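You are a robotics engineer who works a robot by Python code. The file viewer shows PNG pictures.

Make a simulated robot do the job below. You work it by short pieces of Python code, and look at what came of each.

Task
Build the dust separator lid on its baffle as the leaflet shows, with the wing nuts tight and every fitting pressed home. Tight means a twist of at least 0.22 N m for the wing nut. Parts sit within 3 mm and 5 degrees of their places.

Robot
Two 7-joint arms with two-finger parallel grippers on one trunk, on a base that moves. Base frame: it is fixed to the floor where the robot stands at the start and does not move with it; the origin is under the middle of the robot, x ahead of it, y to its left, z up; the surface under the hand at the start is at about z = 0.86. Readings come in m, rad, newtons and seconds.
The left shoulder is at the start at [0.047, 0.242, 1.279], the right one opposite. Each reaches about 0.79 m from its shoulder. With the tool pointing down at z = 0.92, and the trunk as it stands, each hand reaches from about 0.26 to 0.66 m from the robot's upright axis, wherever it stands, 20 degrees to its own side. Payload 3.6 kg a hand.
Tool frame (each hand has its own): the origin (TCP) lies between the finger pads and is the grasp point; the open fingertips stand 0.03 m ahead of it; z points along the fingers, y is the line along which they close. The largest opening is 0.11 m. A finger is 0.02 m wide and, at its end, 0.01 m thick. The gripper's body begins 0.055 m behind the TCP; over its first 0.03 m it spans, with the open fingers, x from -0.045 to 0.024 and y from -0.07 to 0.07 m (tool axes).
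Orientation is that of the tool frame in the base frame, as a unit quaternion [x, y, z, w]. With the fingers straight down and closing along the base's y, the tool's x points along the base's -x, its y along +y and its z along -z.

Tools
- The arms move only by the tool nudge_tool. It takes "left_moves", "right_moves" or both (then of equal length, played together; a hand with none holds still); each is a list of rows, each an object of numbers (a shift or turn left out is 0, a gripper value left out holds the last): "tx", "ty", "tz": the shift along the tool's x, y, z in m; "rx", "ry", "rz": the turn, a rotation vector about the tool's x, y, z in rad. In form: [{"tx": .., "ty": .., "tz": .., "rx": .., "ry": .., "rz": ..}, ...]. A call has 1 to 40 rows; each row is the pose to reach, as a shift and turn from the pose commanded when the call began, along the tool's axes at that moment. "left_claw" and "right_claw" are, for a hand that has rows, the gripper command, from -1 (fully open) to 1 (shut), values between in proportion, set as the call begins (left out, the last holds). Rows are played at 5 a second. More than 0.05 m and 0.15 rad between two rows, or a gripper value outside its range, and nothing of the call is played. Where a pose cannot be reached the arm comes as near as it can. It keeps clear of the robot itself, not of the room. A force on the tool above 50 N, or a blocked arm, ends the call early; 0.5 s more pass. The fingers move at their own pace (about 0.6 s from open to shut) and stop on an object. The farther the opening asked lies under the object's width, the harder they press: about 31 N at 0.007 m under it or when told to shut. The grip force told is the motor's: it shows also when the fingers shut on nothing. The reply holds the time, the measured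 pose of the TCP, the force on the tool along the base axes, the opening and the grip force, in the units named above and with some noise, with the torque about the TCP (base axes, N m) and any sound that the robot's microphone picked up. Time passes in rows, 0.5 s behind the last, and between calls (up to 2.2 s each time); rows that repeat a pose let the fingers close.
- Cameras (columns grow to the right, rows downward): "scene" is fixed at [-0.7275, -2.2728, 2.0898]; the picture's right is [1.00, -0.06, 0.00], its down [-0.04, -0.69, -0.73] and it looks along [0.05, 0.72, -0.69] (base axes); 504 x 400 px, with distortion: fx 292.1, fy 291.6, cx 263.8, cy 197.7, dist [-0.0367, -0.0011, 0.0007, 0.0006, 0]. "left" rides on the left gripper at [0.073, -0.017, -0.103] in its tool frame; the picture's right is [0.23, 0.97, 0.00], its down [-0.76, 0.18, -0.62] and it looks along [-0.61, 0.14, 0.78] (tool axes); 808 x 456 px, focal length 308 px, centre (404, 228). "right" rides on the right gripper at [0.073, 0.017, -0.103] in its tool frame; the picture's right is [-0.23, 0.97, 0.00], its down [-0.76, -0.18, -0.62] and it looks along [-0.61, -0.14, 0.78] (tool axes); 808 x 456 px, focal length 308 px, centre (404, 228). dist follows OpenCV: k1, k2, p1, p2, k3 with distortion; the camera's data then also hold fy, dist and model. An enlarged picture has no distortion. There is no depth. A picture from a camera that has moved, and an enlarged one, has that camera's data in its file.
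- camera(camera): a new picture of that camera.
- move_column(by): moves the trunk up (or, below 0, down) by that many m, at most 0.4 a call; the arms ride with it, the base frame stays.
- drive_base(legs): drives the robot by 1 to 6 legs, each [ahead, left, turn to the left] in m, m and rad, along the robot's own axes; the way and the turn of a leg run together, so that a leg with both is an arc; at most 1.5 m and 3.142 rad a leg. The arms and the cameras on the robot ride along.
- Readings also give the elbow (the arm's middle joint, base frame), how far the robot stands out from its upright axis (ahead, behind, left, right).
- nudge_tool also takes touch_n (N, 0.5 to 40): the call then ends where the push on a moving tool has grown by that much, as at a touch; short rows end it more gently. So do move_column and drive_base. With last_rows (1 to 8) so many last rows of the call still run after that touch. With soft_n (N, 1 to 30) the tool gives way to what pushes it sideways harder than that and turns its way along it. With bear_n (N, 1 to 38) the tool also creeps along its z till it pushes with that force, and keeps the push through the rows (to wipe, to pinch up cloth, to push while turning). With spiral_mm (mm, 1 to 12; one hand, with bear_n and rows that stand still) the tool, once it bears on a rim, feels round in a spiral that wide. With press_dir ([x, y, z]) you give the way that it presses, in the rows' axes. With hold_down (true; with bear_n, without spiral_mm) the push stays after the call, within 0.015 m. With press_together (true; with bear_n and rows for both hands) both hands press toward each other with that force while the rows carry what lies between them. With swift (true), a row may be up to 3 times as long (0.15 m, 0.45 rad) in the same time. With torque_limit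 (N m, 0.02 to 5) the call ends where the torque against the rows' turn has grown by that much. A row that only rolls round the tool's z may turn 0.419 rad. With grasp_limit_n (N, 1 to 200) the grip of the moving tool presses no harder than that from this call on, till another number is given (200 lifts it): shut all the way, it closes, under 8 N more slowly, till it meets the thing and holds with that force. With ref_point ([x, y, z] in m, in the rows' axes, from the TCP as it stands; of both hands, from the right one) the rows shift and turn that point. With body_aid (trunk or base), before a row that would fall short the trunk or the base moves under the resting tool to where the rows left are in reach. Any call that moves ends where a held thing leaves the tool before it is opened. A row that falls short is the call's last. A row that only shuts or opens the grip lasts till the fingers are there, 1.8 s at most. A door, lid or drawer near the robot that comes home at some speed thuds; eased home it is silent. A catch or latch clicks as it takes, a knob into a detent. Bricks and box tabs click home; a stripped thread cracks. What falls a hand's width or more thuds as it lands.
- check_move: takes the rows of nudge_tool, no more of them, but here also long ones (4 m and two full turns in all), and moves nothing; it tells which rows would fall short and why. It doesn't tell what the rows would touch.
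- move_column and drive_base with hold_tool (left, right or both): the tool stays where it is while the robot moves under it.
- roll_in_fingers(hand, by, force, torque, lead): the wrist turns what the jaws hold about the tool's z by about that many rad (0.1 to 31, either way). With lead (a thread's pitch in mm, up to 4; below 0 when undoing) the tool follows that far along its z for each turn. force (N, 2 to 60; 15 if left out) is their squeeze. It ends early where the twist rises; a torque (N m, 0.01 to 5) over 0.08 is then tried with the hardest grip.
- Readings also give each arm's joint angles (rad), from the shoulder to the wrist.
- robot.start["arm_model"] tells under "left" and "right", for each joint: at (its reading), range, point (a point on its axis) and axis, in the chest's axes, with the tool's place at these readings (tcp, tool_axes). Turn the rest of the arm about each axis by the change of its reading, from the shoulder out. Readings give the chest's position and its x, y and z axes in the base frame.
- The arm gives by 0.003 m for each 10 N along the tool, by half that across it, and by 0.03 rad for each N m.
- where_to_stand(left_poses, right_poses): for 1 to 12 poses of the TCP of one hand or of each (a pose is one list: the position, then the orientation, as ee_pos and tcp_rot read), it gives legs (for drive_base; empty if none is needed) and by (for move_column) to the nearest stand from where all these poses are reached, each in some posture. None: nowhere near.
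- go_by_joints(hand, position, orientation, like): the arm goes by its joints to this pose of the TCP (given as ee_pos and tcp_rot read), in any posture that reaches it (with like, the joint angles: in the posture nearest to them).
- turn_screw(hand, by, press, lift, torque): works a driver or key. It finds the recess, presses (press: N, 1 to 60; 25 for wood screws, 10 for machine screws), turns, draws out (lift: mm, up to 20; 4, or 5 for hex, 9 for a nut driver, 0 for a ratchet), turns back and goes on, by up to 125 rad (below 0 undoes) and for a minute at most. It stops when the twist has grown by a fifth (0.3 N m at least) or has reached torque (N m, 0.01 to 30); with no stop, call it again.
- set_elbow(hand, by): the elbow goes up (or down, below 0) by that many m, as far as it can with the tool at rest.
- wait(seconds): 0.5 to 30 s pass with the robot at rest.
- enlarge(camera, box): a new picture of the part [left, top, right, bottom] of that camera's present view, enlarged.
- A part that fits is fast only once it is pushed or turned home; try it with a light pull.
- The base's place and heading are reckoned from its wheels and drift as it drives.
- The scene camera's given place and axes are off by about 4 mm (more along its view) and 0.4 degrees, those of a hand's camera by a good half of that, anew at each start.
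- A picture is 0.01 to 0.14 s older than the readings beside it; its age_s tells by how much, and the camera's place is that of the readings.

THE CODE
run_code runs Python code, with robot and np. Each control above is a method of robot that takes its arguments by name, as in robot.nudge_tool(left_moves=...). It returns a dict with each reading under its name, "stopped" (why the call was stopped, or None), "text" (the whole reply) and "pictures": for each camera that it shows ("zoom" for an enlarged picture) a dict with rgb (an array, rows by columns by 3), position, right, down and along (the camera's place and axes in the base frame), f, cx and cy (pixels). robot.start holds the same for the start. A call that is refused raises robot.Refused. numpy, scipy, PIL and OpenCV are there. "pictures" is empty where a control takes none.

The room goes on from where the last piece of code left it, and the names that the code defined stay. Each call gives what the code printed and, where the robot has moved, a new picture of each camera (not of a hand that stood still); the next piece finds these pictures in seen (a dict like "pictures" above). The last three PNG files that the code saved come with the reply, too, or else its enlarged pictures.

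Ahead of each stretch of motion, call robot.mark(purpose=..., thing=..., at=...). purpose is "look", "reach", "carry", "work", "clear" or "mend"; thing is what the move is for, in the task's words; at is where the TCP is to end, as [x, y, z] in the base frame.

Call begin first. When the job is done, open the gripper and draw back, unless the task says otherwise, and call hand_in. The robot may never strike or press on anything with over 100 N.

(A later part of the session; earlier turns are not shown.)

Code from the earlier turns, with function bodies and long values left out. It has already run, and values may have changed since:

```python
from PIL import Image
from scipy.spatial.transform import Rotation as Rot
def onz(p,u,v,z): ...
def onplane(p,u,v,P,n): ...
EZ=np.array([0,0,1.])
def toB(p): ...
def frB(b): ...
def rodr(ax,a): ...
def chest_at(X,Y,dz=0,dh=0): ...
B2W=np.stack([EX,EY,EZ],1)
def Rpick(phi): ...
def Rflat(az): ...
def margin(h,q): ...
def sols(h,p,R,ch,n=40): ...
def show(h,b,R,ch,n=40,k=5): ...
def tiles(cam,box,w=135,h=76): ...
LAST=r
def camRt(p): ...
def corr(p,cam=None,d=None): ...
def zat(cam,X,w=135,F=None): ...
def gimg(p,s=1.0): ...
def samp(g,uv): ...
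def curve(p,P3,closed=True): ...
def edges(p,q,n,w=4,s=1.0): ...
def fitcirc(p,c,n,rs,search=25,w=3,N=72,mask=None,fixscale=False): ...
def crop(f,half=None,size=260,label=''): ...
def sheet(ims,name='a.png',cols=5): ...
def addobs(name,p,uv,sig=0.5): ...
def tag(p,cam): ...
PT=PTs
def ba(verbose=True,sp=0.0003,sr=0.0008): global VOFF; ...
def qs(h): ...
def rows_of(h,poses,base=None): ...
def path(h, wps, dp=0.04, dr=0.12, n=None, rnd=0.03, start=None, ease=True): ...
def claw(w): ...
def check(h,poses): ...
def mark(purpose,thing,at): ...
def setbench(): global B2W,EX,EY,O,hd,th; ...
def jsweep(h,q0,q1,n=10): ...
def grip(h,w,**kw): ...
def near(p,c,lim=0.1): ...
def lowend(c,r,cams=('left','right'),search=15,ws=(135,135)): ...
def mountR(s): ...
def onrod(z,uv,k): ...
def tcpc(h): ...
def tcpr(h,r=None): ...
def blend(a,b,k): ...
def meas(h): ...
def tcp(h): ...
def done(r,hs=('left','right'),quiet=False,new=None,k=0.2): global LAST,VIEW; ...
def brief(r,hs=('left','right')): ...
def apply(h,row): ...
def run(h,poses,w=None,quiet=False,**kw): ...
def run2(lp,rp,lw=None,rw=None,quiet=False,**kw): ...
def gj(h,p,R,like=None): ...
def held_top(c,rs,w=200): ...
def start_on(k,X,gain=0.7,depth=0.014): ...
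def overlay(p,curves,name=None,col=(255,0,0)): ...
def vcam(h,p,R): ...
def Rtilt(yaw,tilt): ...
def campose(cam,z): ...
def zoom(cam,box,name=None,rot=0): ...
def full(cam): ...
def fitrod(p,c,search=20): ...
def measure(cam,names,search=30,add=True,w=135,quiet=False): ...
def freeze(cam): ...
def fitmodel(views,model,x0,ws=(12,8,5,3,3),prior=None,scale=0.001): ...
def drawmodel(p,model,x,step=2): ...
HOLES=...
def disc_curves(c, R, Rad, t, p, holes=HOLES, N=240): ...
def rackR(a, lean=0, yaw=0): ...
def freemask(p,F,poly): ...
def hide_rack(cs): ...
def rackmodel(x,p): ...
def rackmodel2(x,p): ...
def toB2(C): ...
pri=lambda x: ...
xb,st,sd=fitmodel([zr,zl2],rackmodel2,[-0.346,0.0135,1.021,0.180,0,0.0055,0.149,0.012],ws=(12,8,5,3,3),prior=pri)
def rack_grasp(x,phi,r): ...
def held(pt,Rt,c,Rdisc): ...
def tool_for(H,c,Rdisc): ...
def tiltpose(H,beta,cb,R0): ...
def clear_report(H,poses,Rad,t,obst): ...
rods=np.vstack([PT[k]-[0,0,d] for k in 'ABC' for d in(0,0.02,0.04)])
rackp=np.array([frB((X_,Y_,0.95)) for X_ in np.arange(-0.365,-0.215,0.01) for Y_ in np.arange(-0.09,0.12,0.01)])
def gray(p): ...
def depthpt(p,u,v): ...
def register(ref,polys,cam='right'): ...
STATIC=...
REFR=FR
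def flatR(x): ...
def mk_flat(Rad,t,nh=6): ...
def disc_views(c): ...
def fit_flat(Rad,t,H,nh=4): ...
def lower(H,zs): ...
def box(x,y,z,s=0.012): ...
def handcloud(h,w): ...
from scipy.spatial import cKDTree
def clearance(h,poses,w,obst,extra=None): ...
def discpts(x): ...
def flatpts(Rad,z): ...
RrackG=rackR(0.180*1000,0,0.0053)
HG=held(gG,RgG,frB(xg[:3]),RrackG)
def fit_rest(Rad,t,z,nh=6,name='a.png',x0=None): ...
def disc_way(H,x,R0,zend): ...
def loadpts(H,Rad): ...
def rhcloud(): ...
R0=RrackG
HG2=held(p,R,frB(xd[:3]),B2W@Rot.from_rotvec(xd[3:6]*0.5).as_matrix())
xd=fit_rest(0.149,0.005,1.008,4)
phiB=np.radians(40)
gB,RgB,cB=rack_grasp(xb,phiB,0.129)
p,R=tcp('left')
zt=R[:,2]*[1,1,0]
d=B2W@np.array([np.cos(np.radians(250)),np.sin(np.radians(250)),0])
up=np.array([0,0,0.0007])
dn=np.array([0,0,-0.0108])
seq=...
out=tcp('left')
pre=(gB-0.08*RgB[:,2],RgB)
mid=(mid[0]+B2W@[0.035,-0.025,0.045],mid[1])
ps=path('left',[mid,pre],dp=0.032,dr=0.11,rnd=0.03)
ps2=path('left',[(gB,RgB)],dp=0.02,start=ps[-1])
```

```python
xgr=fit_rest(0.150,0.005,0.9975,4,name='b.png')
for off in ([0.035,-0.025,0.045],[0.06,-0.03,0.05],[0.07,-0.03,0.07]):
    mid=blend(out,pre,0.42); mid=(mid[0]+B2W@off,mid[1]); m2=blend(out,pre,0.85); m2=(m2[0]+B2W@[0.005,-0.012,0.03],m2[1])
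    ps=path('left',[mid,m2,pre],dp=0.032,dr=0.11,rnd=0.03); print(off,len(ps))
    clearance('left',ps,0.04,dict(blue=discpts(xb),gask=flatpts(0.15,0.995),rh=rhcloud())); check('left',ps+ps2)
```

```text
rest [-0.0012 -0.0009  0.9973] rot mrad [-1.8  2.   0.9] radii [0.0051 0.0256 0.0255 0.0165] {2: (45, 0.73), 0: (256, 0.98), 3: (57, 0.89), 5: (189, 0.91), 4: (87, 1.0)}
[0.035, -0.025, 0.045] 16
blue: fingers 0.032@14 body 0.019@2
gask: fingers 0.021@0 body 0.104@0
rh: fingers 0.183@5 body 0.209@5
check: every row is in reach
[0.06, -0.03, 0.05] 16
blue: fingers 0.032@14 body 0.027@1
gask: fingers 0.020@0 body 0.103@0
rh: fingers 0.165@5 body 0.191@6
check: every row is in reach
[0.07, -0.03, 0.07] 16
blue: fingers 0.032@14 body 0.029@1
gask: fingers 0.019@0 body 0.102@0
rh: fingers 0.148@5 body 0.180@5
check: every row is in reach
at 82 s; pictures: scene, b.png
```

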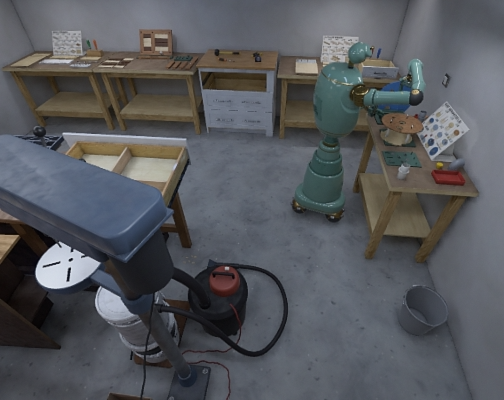

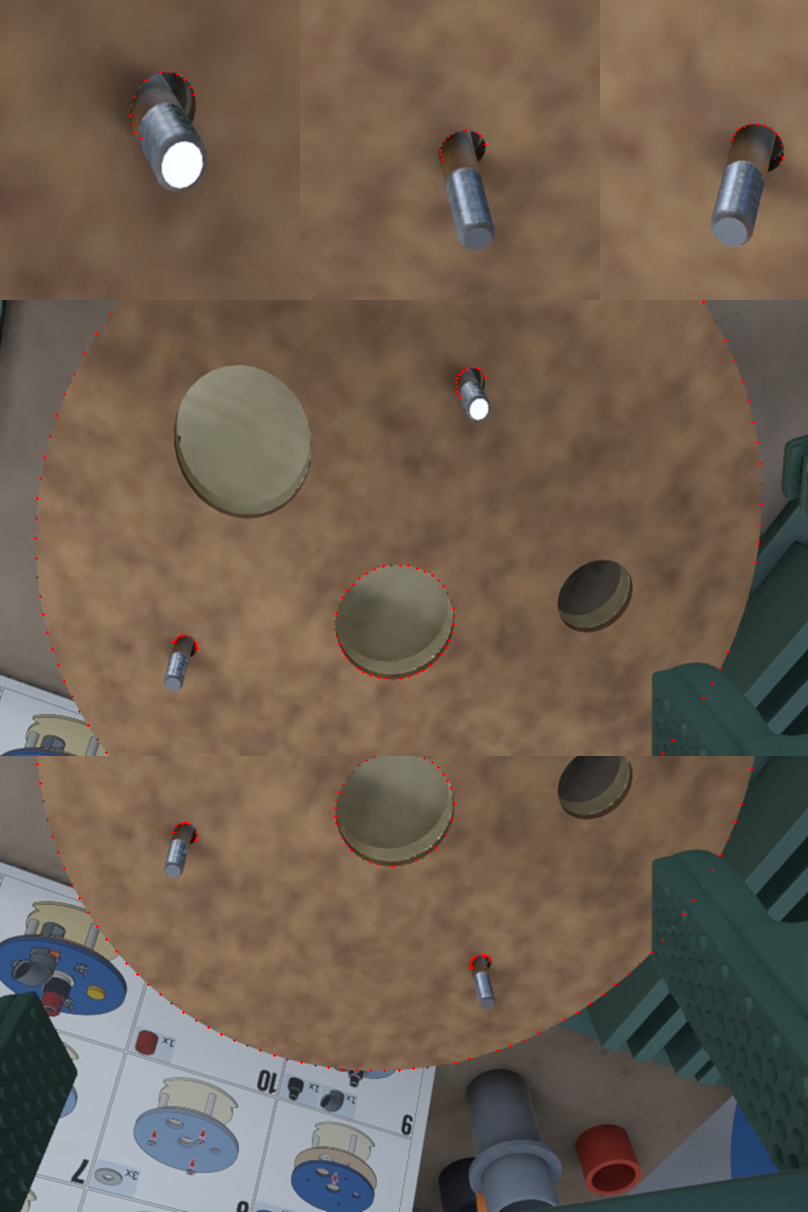

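```python
xb[6]=0.150
gB,RgB,cB=rack_grasp(xb,phiB,0.130); HB=held(gB,RgB,frB(xb[:3]),RrackG)
mid=blend(out,pre,0.42); mid=(mid[0]+B2W@[0.06,-0.03,0.05],mid[1])
ps=path('left',[mid,m2,pre],dp=0.032,dr=0.11,rnd=0.03); ps2=path('left',[(gB,RgB)],dp=0.02,start=ps[-1])
mark('reach','blue lid',gB)
run('left',ps+ps2,w=0.04)
F=full('left'); Image.fromarray(overlay(F,[C[v][::2] for C,v in disc_curves(frB(xb[:3]),RrackG,0.15,0.012,F) if v.any()])).save('b.png')
if np.linalg.norm(LAST['left_wrist_force'])<2.5 and not LAST['stopped']:
    grip('left',0.0)
    w0=tiltpose(HB,0,(xb[0],xb[1],xb[2]+0.09),RrackG)
    mark('carry','blue lid',w0[0])
    run('left',path('left',[w0],dp=0.022))
    F=full('right'); p,R=tcp('left'); c=p+R@HB[0]
    Image.fromarray(overlay(F,[C[v][::2] for C,v in disc_curves(c,R@HB[1],0.15,0.012,F) if v.any()])).save('a.png')
```

```text
left pos [ 0.45   -0.0142  1.1213] B [-0.3506 -0.0713  1.1213] -cmd [ 0.2  0.5 -0.7] [-2.  4. -1.] F [-0.1, 0.0, -0.1] M [-0.02, -0.02, -0.03] w 0.0404 grip 0.1 q [ 1.73  1.01 -1.68  2.12  1.36 -1.27 -1.78]
t 87.0 stopped None 
left pos [ 0.4487 -0.0149  1.1213] B [-0.3497 -0.0724  1.1213] -cmd [-0.9 -0.2 -0.6] [ 2. -3.  1.] F [0.8, 0.0, 0.0] M [0.09, -0.08, 0.04] w 0.0116 grip 31.5 q [ 1.73  1.01 -1.68  2.13  1.35 -1.28 -1.77]
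t 88.3 stopped None 
left pos [ 0.4498 -0.015   1.2126] B [-0.3498 -0.0714  1.2126] -cmd [-0.  -0.1  0.5] [ 3.  6. -2.] F [0.3, 0.3, -5.0] M [0.05, 0.42, 0.01] w 0.0116 grip 30.5 q [ 1.92  0.99 -1.6   2.08  1.67 -1.44 -1.82]
t 90.4 stopped None
at 90 s; pictures: scene, left, b.png, a.png
```

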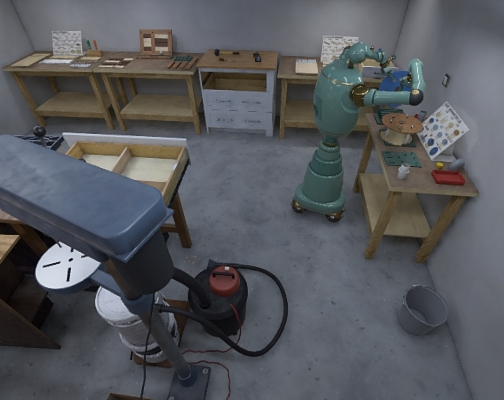

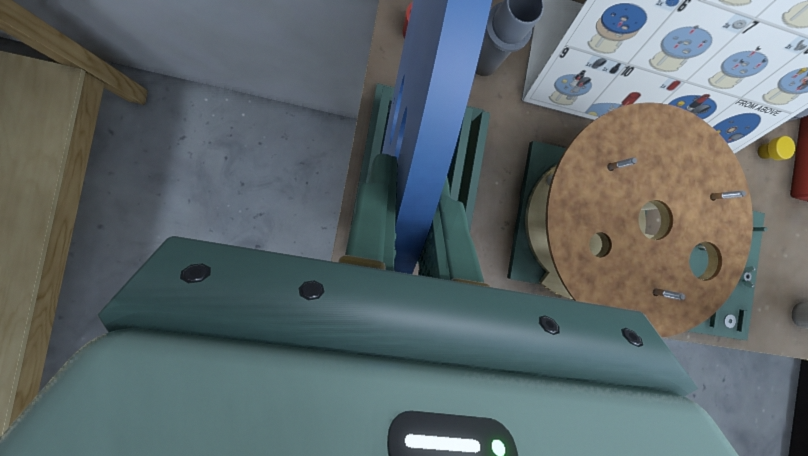

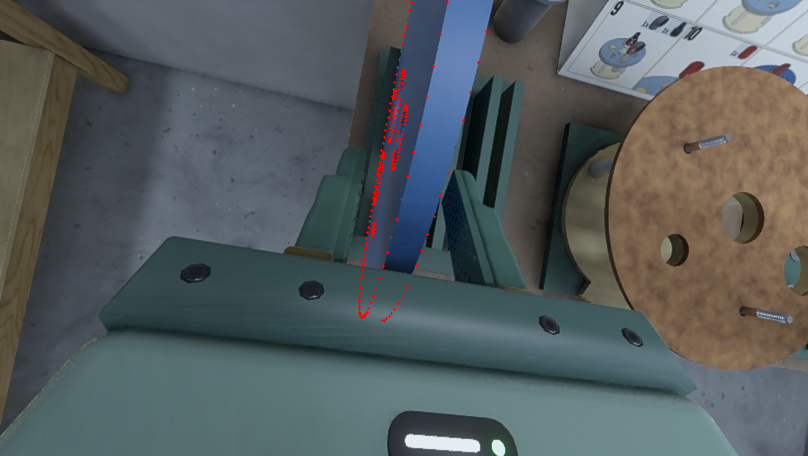

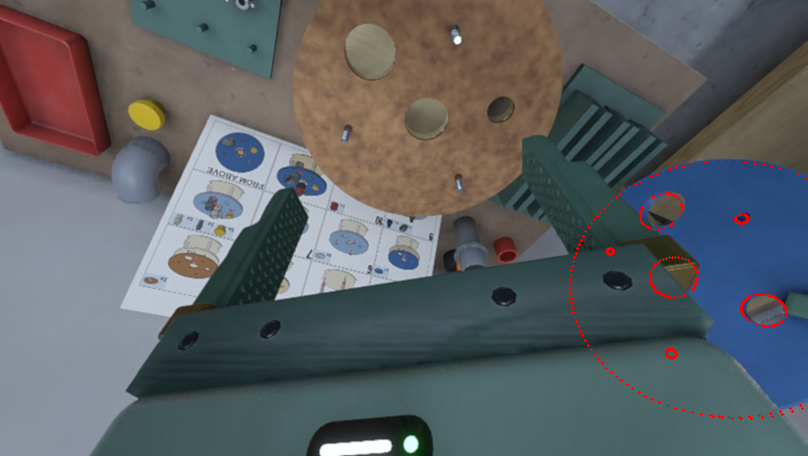

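```python
H=HB
wayB=[tiltpose(H,0.25,(-0.29,0.008,1.16),R0),tiltpose(H,0.55,(-0.19,0.003,1.17),R0),tiltpose(H,0.85,(-0.075,0,1.125),R0),tiltpose(H,1,(-0.012,0,1.085),R0),tiltpose(H,1,(0,0,1.055),R0)]
ps=path('left',wayB,dp=0.03,dr=0.09); ps+=[ps[-1]]
clearance('left',ps[:-3],0.012,dict(gask=flatpts(0.15,0.997),rods=rods,rh=rhcloud(),rack=rackp),loadpts(HB,0.15))
r=check('left',ps)
L=loadpts(HB,0.15); T=cKDTree(np.vstack([rods,flatpts(0.15,0.997),rhcloud()]))
if r['text'].startswith('every') and min(T.query(p+L@R.T)[0].min() for p,R in ps[:-3])>0.028:
    mark('carry','blue lid',ps[-1][0]); run('left',ps)
    register(REFR,STATIC); xd=fit_flat(0.150,0.012,HB)
```

```text
gask: fingers 0.060@18 body 0.048@18 load 0.044@6
rods: fingers 0.107@18 body 0.157@18 load 0.044@9
rh: fingers 0.142@17 body 0.155@18 load 0.106@15
rack: fingers 0.126@18 body 0.073@18 load 0.018@0
check: every row is in reach
left pos [ 0.3933 -0.2596  1.0495] B [-0.0991 -0.0844  1.0495] -cmd [-0.9 -0.3  0.5] [19. -2. -1.] F [0.2, -1.2, -5.0] M [0.55, 0.32, -0.02] w 0.0116 grip 30.3 q [ 0.7   0.62 -1.18  1.95  0.66 -0.07 -1.4 ]
t 94.9 stopped None 
register n 45 flow [ 0.06 -0.34] d [-0.49  1.16  0.48  1.15  0.17  0.31] res px 0.05
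disc [ 0.005  -0.0036  1.0519] rot mrad [-5.1 22.9  7.1] radii [0.     0.0255 0.0255 0.0165] {2: (81, 0.42), 0: (204, 0.97), 3: (94, 0.74), 4: (138, 0.87), 5: (199, 0.96)} sd [0.04 0.04 0.07 0.68 0.51 0.43]
A hole underside - rod tip mm [ 5.43 -3.73  9.91]
B hole underside - rod tip mm [ 4.21 -4.08 11.31]
C hole underside - rod tip mm [ 4.61 -2.98  7.8 ]
at 95 s; pictures: scene, left, a.png
```

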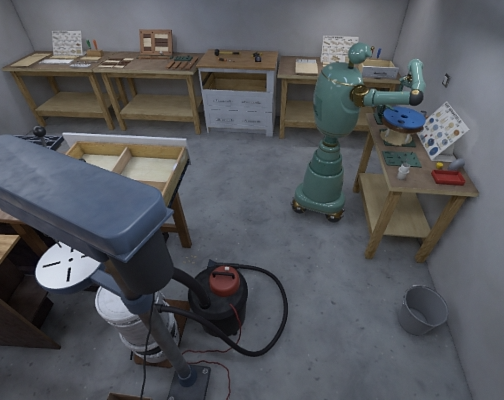

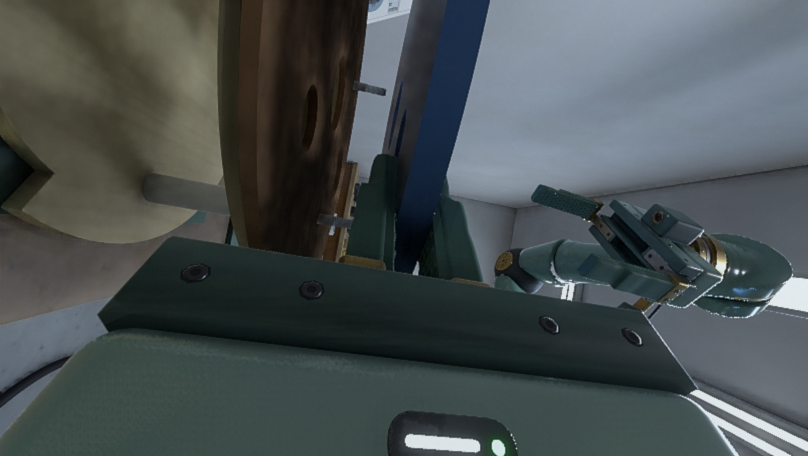

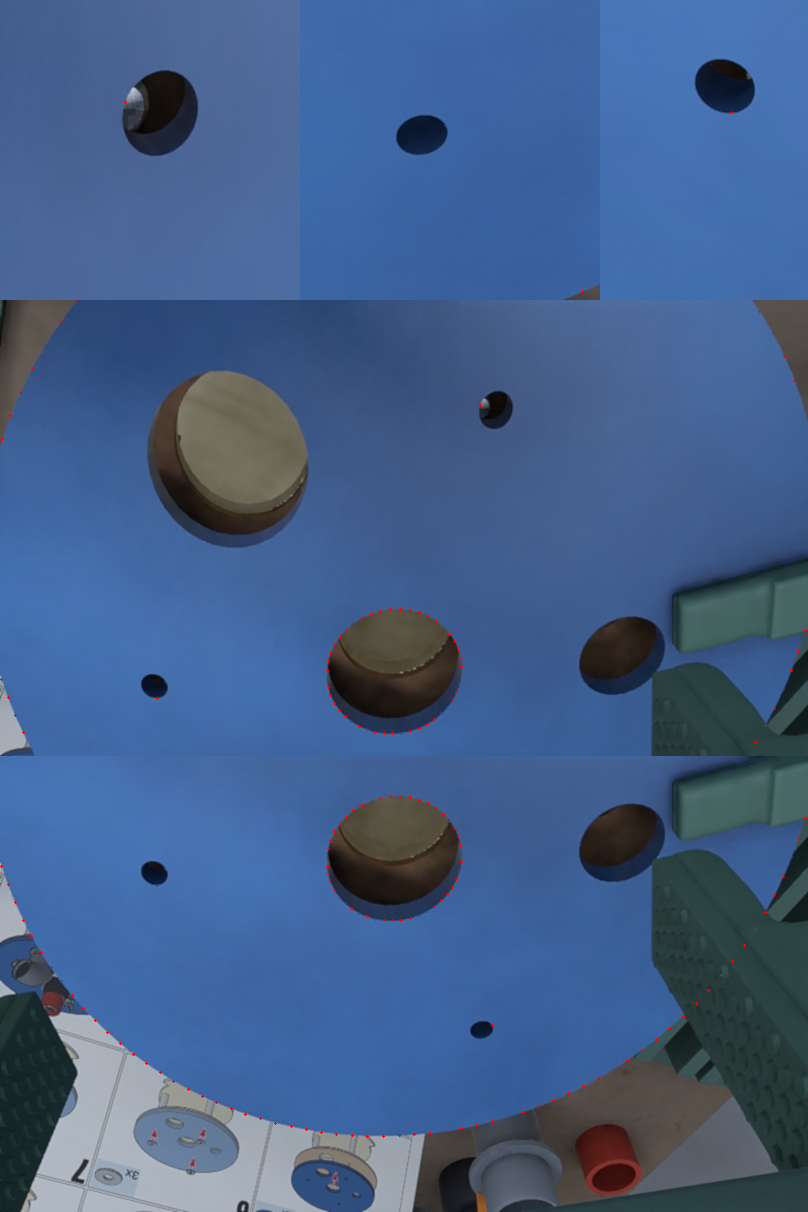

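```python
def fit_flat(Rad,t,H=None,nh=6,x0=None):
    if x0 is None:
        p,R=tcp('left'); c=p+R@H[0]; x0=np.r_[toB(c),Rot.from_matrix(B2W.T@R@H[1]).as_rotvec()]
    x0=np.r_[x0[:6],0.0051,0.0256,0.0256,0.0156]; sg=np.r_[0.003,0.003,0.003,0.02,0.02,0.05,np.full(4,0.00002)]
    vs=disc_views(frB(x0[:3])); model=mk_flat(Rad,t,nh)
    x,st,sd=fitmodel(vs[3:],model,x0,ws=(8,5,3),prior=lambda x:(x-x0)/sg)
    x,st,sd=fitmodel(vs,model,x,ws=(5,4,3,3),prior=lambda x:(x-x0)/sg)
    print('disc',x[:3],'rot mrad',(x[3:6]*1000).round(1),'radii',x[6:],st)
    for k in 'ABC':
        r,a,_=HOLES[k]; hb=frB(x[:3])+flatR(x)@np.array([r*np.cos(np.radians(a)),r*np.sin(np.radians(a)),-t]); print(k,'hole underside - rod tip mm',((hb-PT[k])@B2W*1000).round(2))
    ims=[drawmodel(v,model,x,2) for v in vs]; Image.fromarray(np.vstack([np.hstack([i[78:378,254:554] for i in ims[:3]])[:,:808],ims[3],ims[4]])).save('a.png')
    return x
zv=zoom('right',[280,0,580,169]); an=[]
for k,uv in (('A',(496,110)),('C',(154,386))):
    d=flatR(xd).T@(onplane(zv,*uv,frB(xd[:3]),flatR(xd)[:,2])-frB(xd[:3])); an.append(np.arctan2(d[1],d[0])-np.radians(HOLES[k][1])); print(k,np.linalg.norm(d),an[-1])
x0=xd.copy(); x0[3:6]=Rot.from_matrix(B2W.T@flatR(xd)@rodr(EZ,np.mean(an))).as_rotvec()
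xd=fit_flat(0.150,0.012,x0=x0)
```

```text
A 0.09211622893759473 -0.05447273827349974
C 0.09217745160077506 -0.05614333606846533
disc [ 0.0051 -0.0036  1.0519] rot mrad [ -5.1  22.6 -48.3] radii [0.0051 0.0255 0.0256 0.0155] {2: (94, 0.99), 0: (190, 0.96), 3: (96, 1.0), 4: (144, 1.0), 5: (200, 0.96), 6: (88, 0.95), 7: (171, 1.0)}
A hole underside - rod tip mm [ 0.42 -4.53  9.99]
B hole underside - rod tip mm [ 7.25  0.01 11.26]
C hole underside - rod tip mm [ 7.09 -7.46  7.82]
at 95 s; pictures: a.png
```

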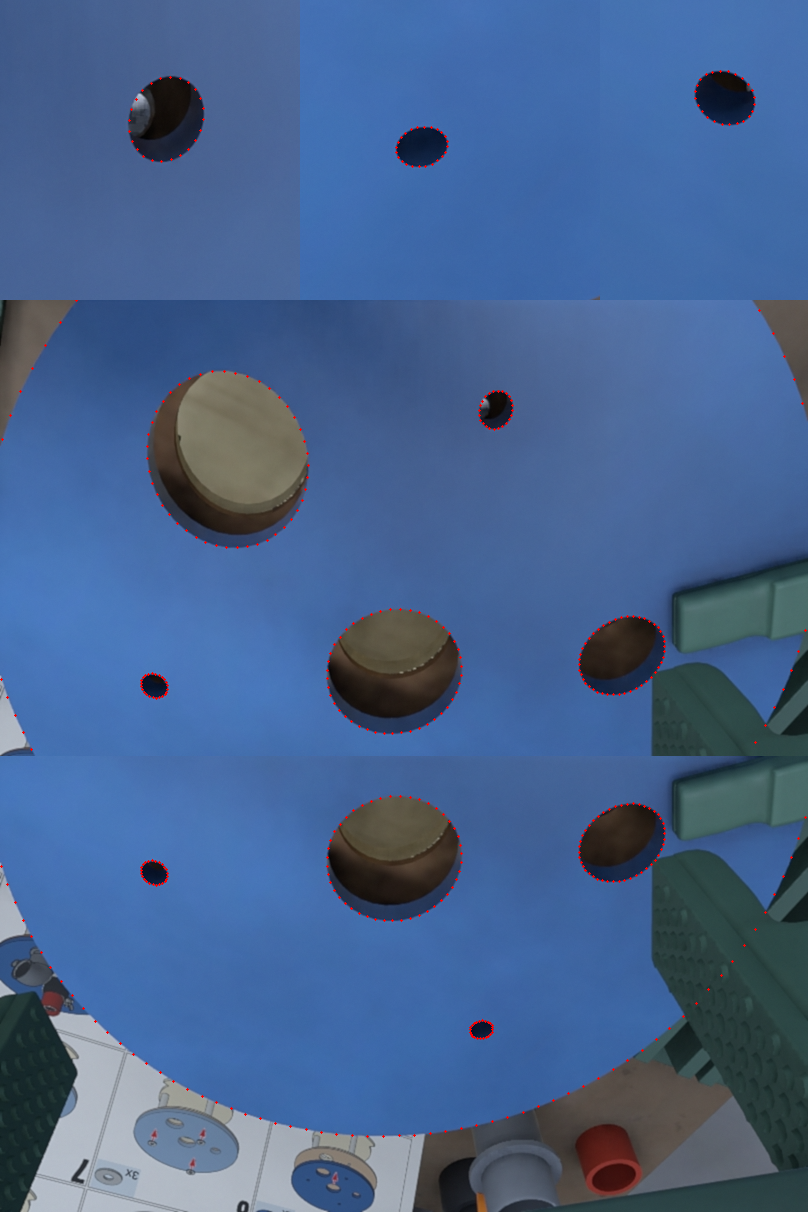

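```python
p,R=tcp('left'); HB2=held(p,R,frB(xd[:3]),flatR(xd))
t=tool_for(HB2,frB((0,0,1.047)),B2W)
mark('carry','blue lid',t[0])
run('left',path('left',[t],n=3)+[t])
register(REFR,STATIC); xd=fit_flat(0.150,0.012,HB2)
```

```text
left pos [ 0.393  -0.2581  1.042 ] B [-0.1005 -0.085   1.042 ] -cmd [-0.1 -0.   0.7] [ 6.  1. -6.] F [-0.7, 0.0, -5.3] M [0.52, 0.33, 0.01] w 0.0116 grip 30.9 q [ 0.61  0.6  -1.1   1.94  0.62 -0.06 -1.43]
t 95.9 stopped None 
register n 45 flow [ 0.12 -0.19] d [-0.62  1.02  0.41  1.13  0.23  0.67] res px 0.041
disc [-0.     -0.0006  1.0486] rot mrad [  1.6 -13.5  -6.4] radii [0.0051 0.0255 0.0256 0.0155] {2: (96, 0.96), 6: (99, 0.95), 0: (204, 0.99), 3: (96, 1.0), 5: (203, 1.0), 4: (144, 1.0), 7: (174, 1.0)}
A hole underside - rod tip mm [-0.43 -0.9   6.59]
B hole underside - rod tip mm [ 0.29 -0.01  5.62]
C hole underside - rod tip mm [ 0.62 -1.01  7.71]
at 96 s; pictures: scene, left, a.png
```

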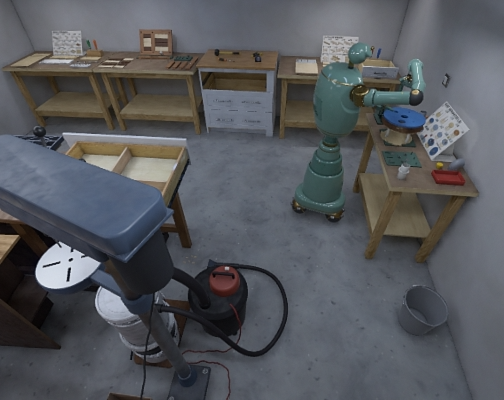

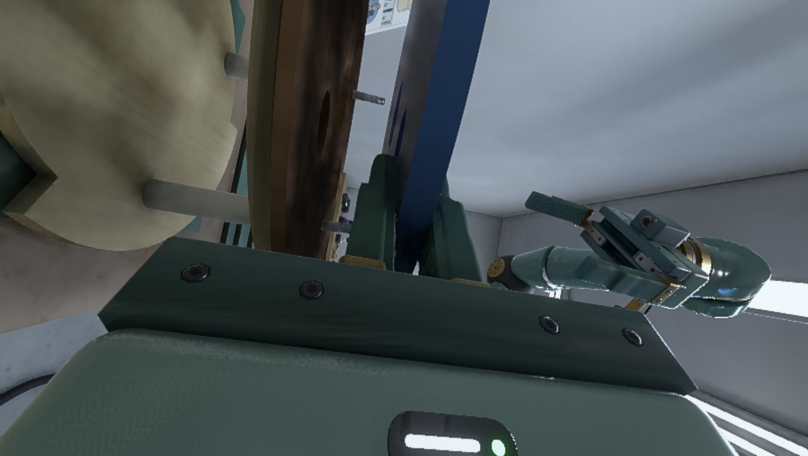

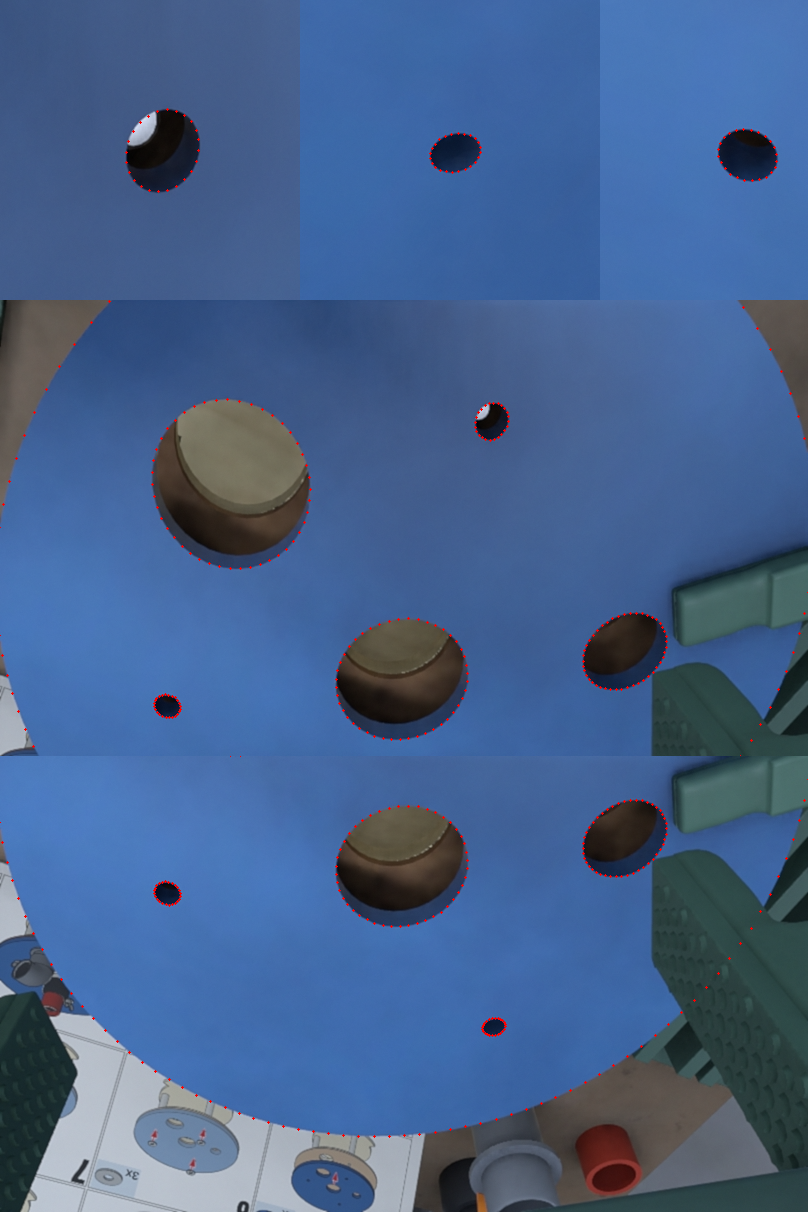

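```python
p,R=tcp('left'); HB3=held(p,R,frB(xd[:3]*[0.7,0.7,1]),B2W@Rot.from_rotvec(xd[3:6]*0.6).as_matrix())
ps=lower(HB3,[1.046,1.0435,1.040,1.036,1.032,1.0285])
mark('carry','blue lid',ps[-1][0])
r=run('left',ps,touch_n=3)
register(REFR,STATIC); xd=fit_flat(0.150,0.012,HB3)
zl=zoom('left',[290,120,490,280],'b.png')
```

```text
left pos [ 0.3916 -0.2585  1.0217] B [-0.0999 -0.0862  1.0217] -cmd [-1.4 -0.1 -0.4] [ 4.  2. -2.] F [0.2, 0.6, -5.0] M [0.53, 0.32, -0.01] w 0.0116 grip 31.4 q [ 0.59  0.59 -1.12  1.89  0.59 -0.01 -1.45]
t 97.6 stopped None 
register n 45 flow [ 0.04 -0.25] d [-0.39  1.17  0.57  1.33  0.01  0.46] res px 0.042
disc [-0.0005 -0.0003  1.0278] rot mrad [-0.7 -7.5  0.1] radii [0.0051 0.0255 0.0256 0.0155] {2: (75, 0.96), 6: (103, 0.95), 0: (247, 0.98), 3: (91, 0.96), 5: (209, 0.99), 4: (142, 0.88), 7: (180, 1.0)}
A hole underside - rod tip mm [ -0.41  -0.55 -14.12]
B hole underside - rod tip mm [ -0.63  -0.26 -14.88]
C hole underside - rod tip mm [ -0.24  -0.25 -13.7 ]
at 98 s; pictures: scene, left, a.png, b.png
```

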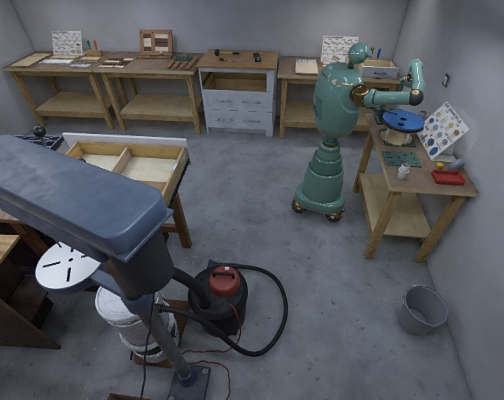

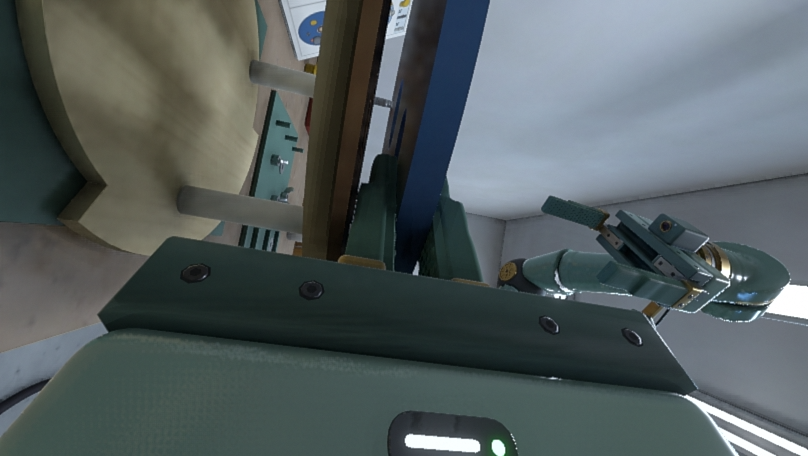

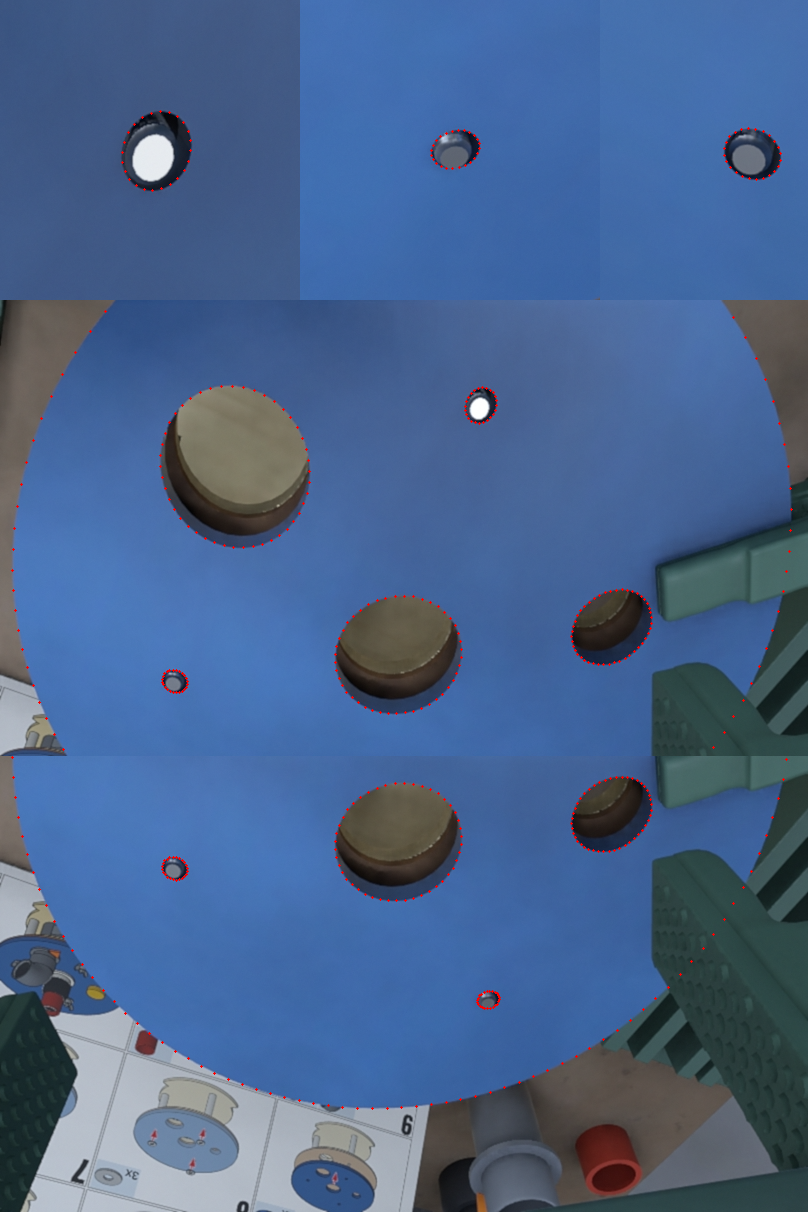

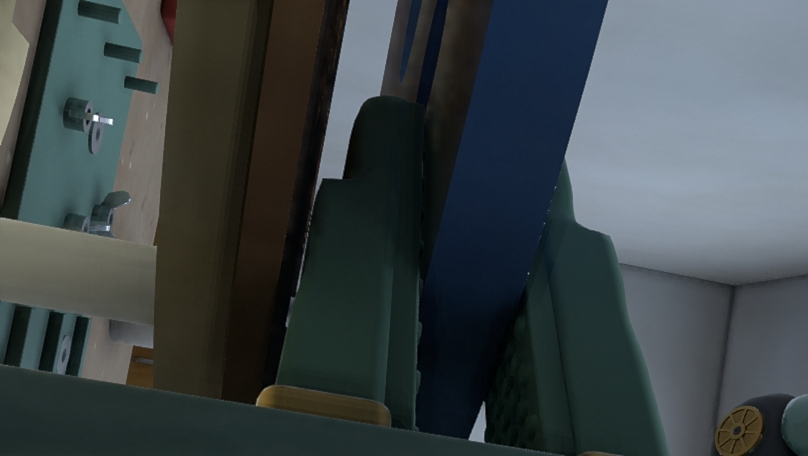

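```python
p,R=tcp('left'); piv=p+R@np.array([0,-0.006,0.03]); ax=np.cross(EZ,R[:,2]); ax/=np.linalg.norm(ax)
def tipped(a): Q=rodr(ax,a); return piv+Q@(p-piv),Q@R
print('far edge dz',(rodr(ax,0.05)@(0.25*R[:,2]))[2])
mark('carry','blue lid',tipped(0.055)[0])
r=run('left',[tipped(a) for a in(0.012,0.028,0.044,0.055)],touch_n=5)
p,R=tcp('left'); zt=R[:,2]; zh=zt*[1,1,0]
seq=[(p+[0,0,0.0005],R)]*3+[(p+[0,0,0.0005]-s*zh,R) for s in(0.006,0.014,0.022)]+[(p-s*zh+[0,0,dz],R) for s,dz in((0.030,-0.002),(0.038,-0.004),(0.045,-0.0045),(0.051,-0.0045),(0.058,-0.0045),(0.07,-0.003))]
mark('clear','blue lid',seq[-1][0])
run('left',seq,w=0.018)
register(REFR,STATIC); xbr=fit_rest(0.150,0.012,1.0093,6)
i1,o1=measure('right',['A','B','C'],12,add=False)
```

```text
far edge dz -0.00905475752289191
left pos [ 0.392  -0.2596  1.0235] B [-0.0988 -0.0856  1.0235] -cmd [-1.2 -1.  -0.4] [ 2. -0. -5.] F [-0.4, 0.5, -4.8] M [0.52, 0.34, -0.02] w 0.0116 grip 30.9 q [ 0.6   0.59 -1.11  1.92  0.62 -0.1  -1.42]
t 98.7 stopped None 
left pos [ 0.3552 -0.2008  1.0217] B [-0.1504 -0.1322  1.0217] -cmd [ 0.  -0.6  0.7] [ 1. -1. -3.] F [-0.6, -0.6, -0.1] M [0.0, 0.02, -0.01] w 0.018 grip 0.0 q [ 0.53  0.82 -1.11  2.06  0.59  0.02 -1.42]
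t 102.5 stopped None 
register n 45 flow [ 0.08 -0.24] d [-0.19  0.84  0.25  0.76 -0.09  0.28] res px 0.036
Traceback (most recent call last):
  File "code71", line 10, in <module>
    register(REFR,STATIC); xbr=fit_rest(0.150,0.012,1.0093,6)
                               ~~~~~~~~^^^^^^^^^^^^^^^^^^^^^^
  File "code59", line 10, in fit_rest
    x,st,sd=fitmodel(vs[3:],model,x0,ws=(10,6,3),prior=lambda x:(x-x0)/sg)
            ~~~~~~~~^^^^^^^^^^^^^^^^^^^^^^^^^^^^^^^^^^^^^^^^^^^^^^^^^^^^^^
  File "code48", line 29, in fitmodel
    s=least_squares(f,x,x_scale=scale,loss='cauchy',f_scale=max(0.5,w/6)); x=s.x
  File "code48", line 25, in f
    r.append(((proj(p,cache[id(p)][j][0][ok])-e)*n).sum(1))
                      ~~~~~~~~~~~~~~~~~~^^^^
IndexError: boolean index did not match indexed array along axis 0; size of axis is 48 but size of corresponding boolean axis is 90
at 103 s; pictures: scene, left, 522_zoom.png, 523_zoom.png, 524_zoom.png
```

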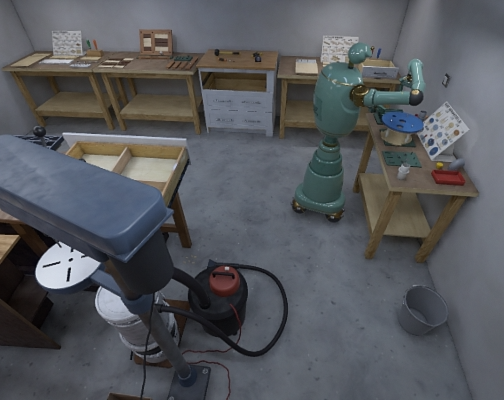

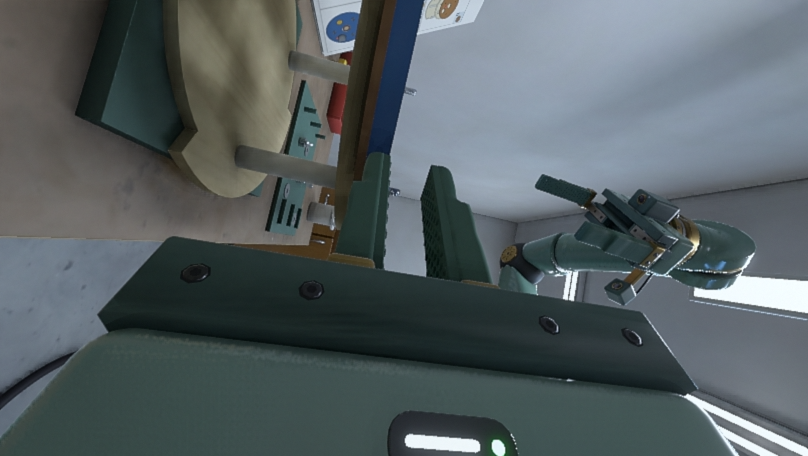

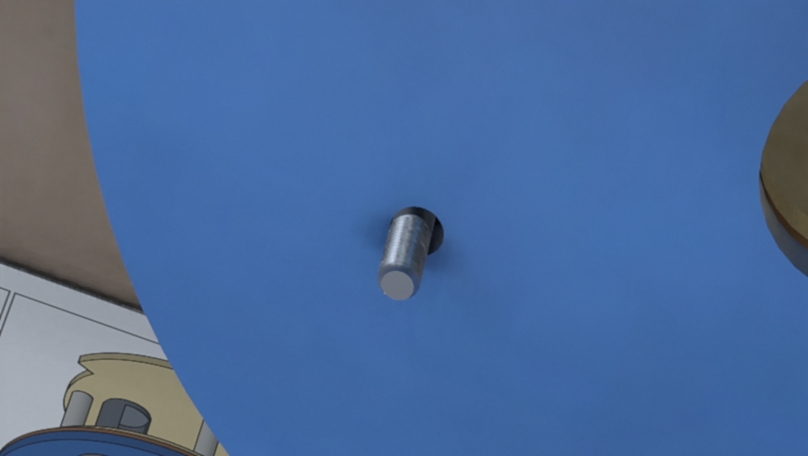

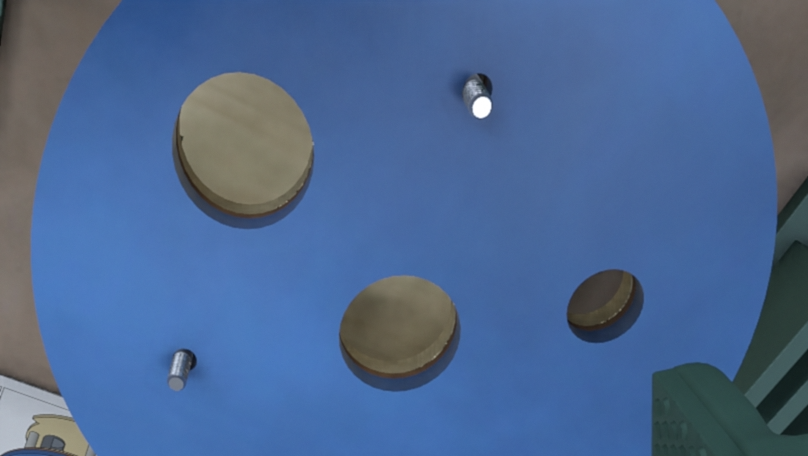

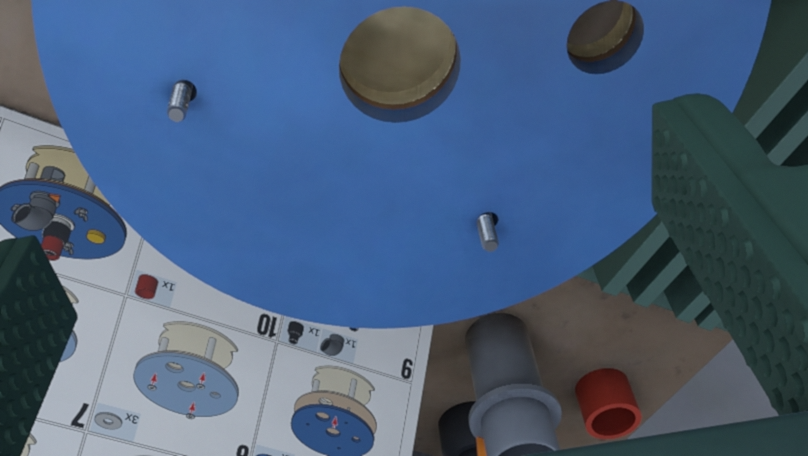

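```python
i1,o1=measure('right',['A','B','C'],12,add=False)
def fit_rest(Rad,t,z,nh=6,name='a.png',x0=None):
    x0=np.r_[(np.r_[0,0,z,0,0,0] if x0 is None else x0[:6]),0.0051,0.0256,0.0256,0.0156]
    vs=disc_views(frB(x0[:3])); base=mk_flat(Rad,t,nh)
    def model(x,p):
        cs=base(x,p)
        for j,k in zip((2,3,4),'ABC'):
            C,v=cs[j]; d=p['position']-PT[k]; d[2]=0; d/=np.linalg.norm(d); e=C-C.mean(0); cs[j]=(C,v&((e@d)/np.linalg.norm(e,axis=1)>-0.3))
        return cs
    sg=np.r_[0.003,0.003,0.002,0.003,0.003,0.01,np.full(4,0.00001)]
    x,st,sd=fitmodel(vs[3:],model,x0,ws=(8,5,3),prior=lambda x:(x-x0)/sg)
    x,st,sd=fitmodel(vs,model,x,ws=(5,4,3,3),prior=lambda x:(x-x0)/sg)
    print('rest',x[:3],'rot mrad',(x[3:6]*1000).round(1),st)
    ims=[drawmodel(v,model,x,2) for v in vs]; Image.fromarray(np.vstack([np.hstack([i[78:378,254:554] for i in ims[:3]])[:,:808],ims[3],ims[4]])).save(name)
    return x
xbr=fit_rest(0.150,0.012,1.0093,6,x0=np.r_[-0.0015,-0.0012,1.0093,0,0,0])
def holepos(x,k,dz=0):
    r_,a,hr=HOLES[k]; return frB(x[:3])+flatR(x)@np.array([r_*np.cos(np.radians(a)),r_*np.sin(np.radians(a)),dz])
ims=[]
for k in ('c','in','pl'):
    c=holepos(xbr,k); z=zat('right',c,135); ims.append(z['rgb'][:,180:630].astype(np.uint8))
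    hr=0.0156 if k=='pl' else 0.0256; cw=holepos(xbr,k,-0.029)
    far=near(z,cw,0.3); f=fitcirc(z,cw,EZ,[hr],6,N=180,mask=lambda V:far(-V),fixscale=True); print(k,'wood underside - blue mm',((onz(z,*f['uv'],cw[2])-cw)@B2W*1000).round(2),f['inl'])
    cw=holepos(xbr,k,-0.012); f=fitcirc(z,cw,EZ,[hr],3,N=180,mask=lambda V:far(-V),fixscale=True); print(k,'blue underside/gasket top',((onz(z,*f['uv'],cw[2])-cw)@B2W*1000).round(2),f['inl'])
Image.fromarray(np.hstack(ims)).save('b.png')
```

```text
right A px [ 6.  -4.1] r [3.] inl 1.00 d mm [-0.72  0.67]
right B px [ 7.6 -2.9] r [3.] inl 0.74 d mm [-1.09  1.29]
right C px [ 6.3 -0.6] r [3.] inl 0.97 d mm [-0.39  1.12]
rest [-0.0021 -0.0018  1.0094] rot mrad [-1.3  1.1  5.1] {2: (54, 0.69), 6: (109, 0.96), 0: (250, 0.98), 3: (52, 0.67), 5: (211, 1.0), 4: (77, 0.73), 7: (166, 1.0)}
c wood underside - blue mm [0.45 0.44 0.  ] 0.863013698630137
c blue underside/gasket top [-0.    0.03  0.  ] 0.9863013698630136
in wood underside - blue mm [0.47 0.49 0.  ] 0.9583333333333334
in blue underside/gasket top [0.01 0.04 0.  ] 0.9861111111111112
pl wood underside - blue mm [0.45 0.46 0.  ] 0.8472222222222222
pl blue underside/gasket top [-0.01  0.06  0.  ] 0.9722222222222222
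at 103 s; pictures: a.png, b.png
```

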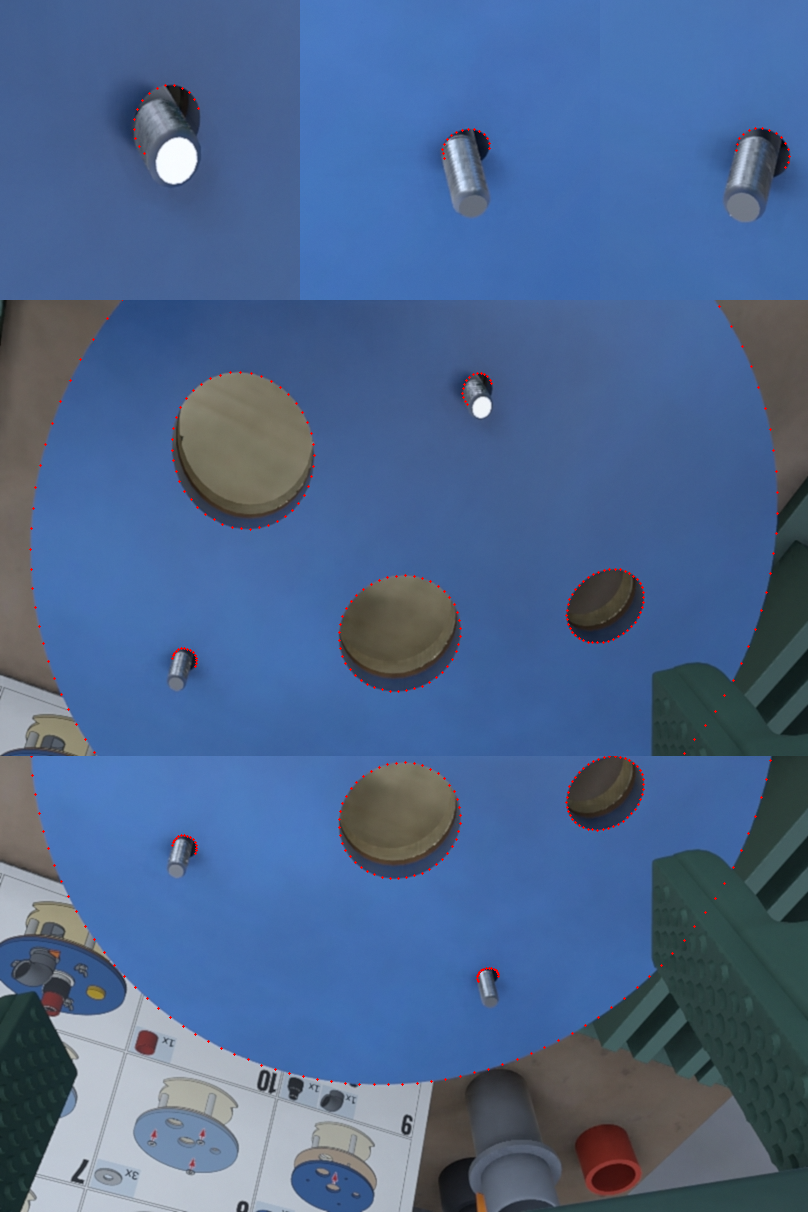

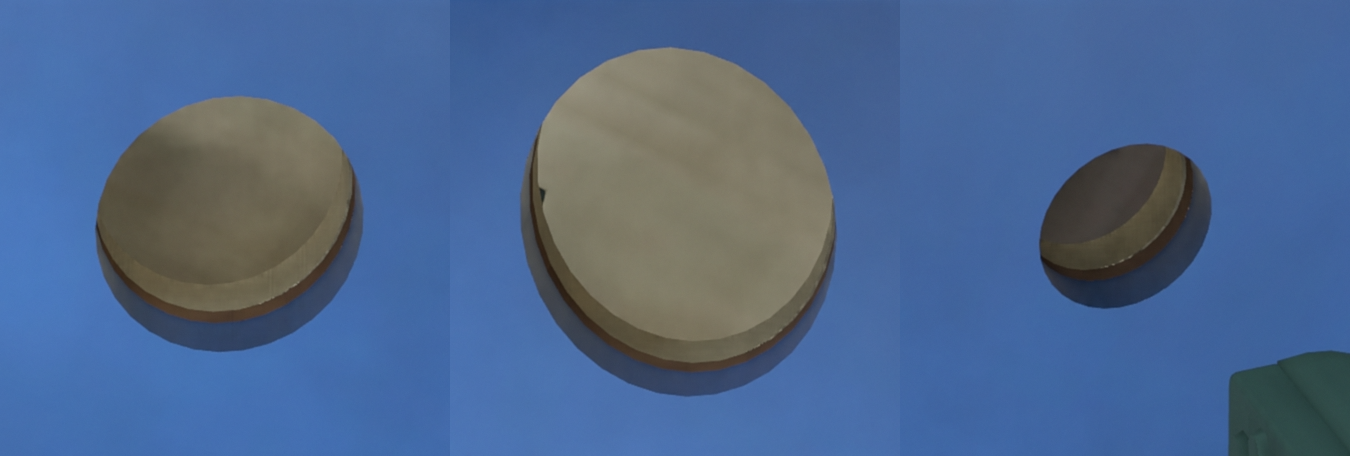

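```python
for k in 'ABC': PT[k]=o1[k]['X']
xbr_w=(frB(xbr[:3]),flatR(xbr))
zg=zoom('right',[400,205,535,281],'a.png')
zy=zoom('right',[75,85,210,161],'b.png'); ze=zoom('right',[75,130,210,206],'c.png')
```

```text
at 103 s; pictures: a.png, b.png, c.png
```

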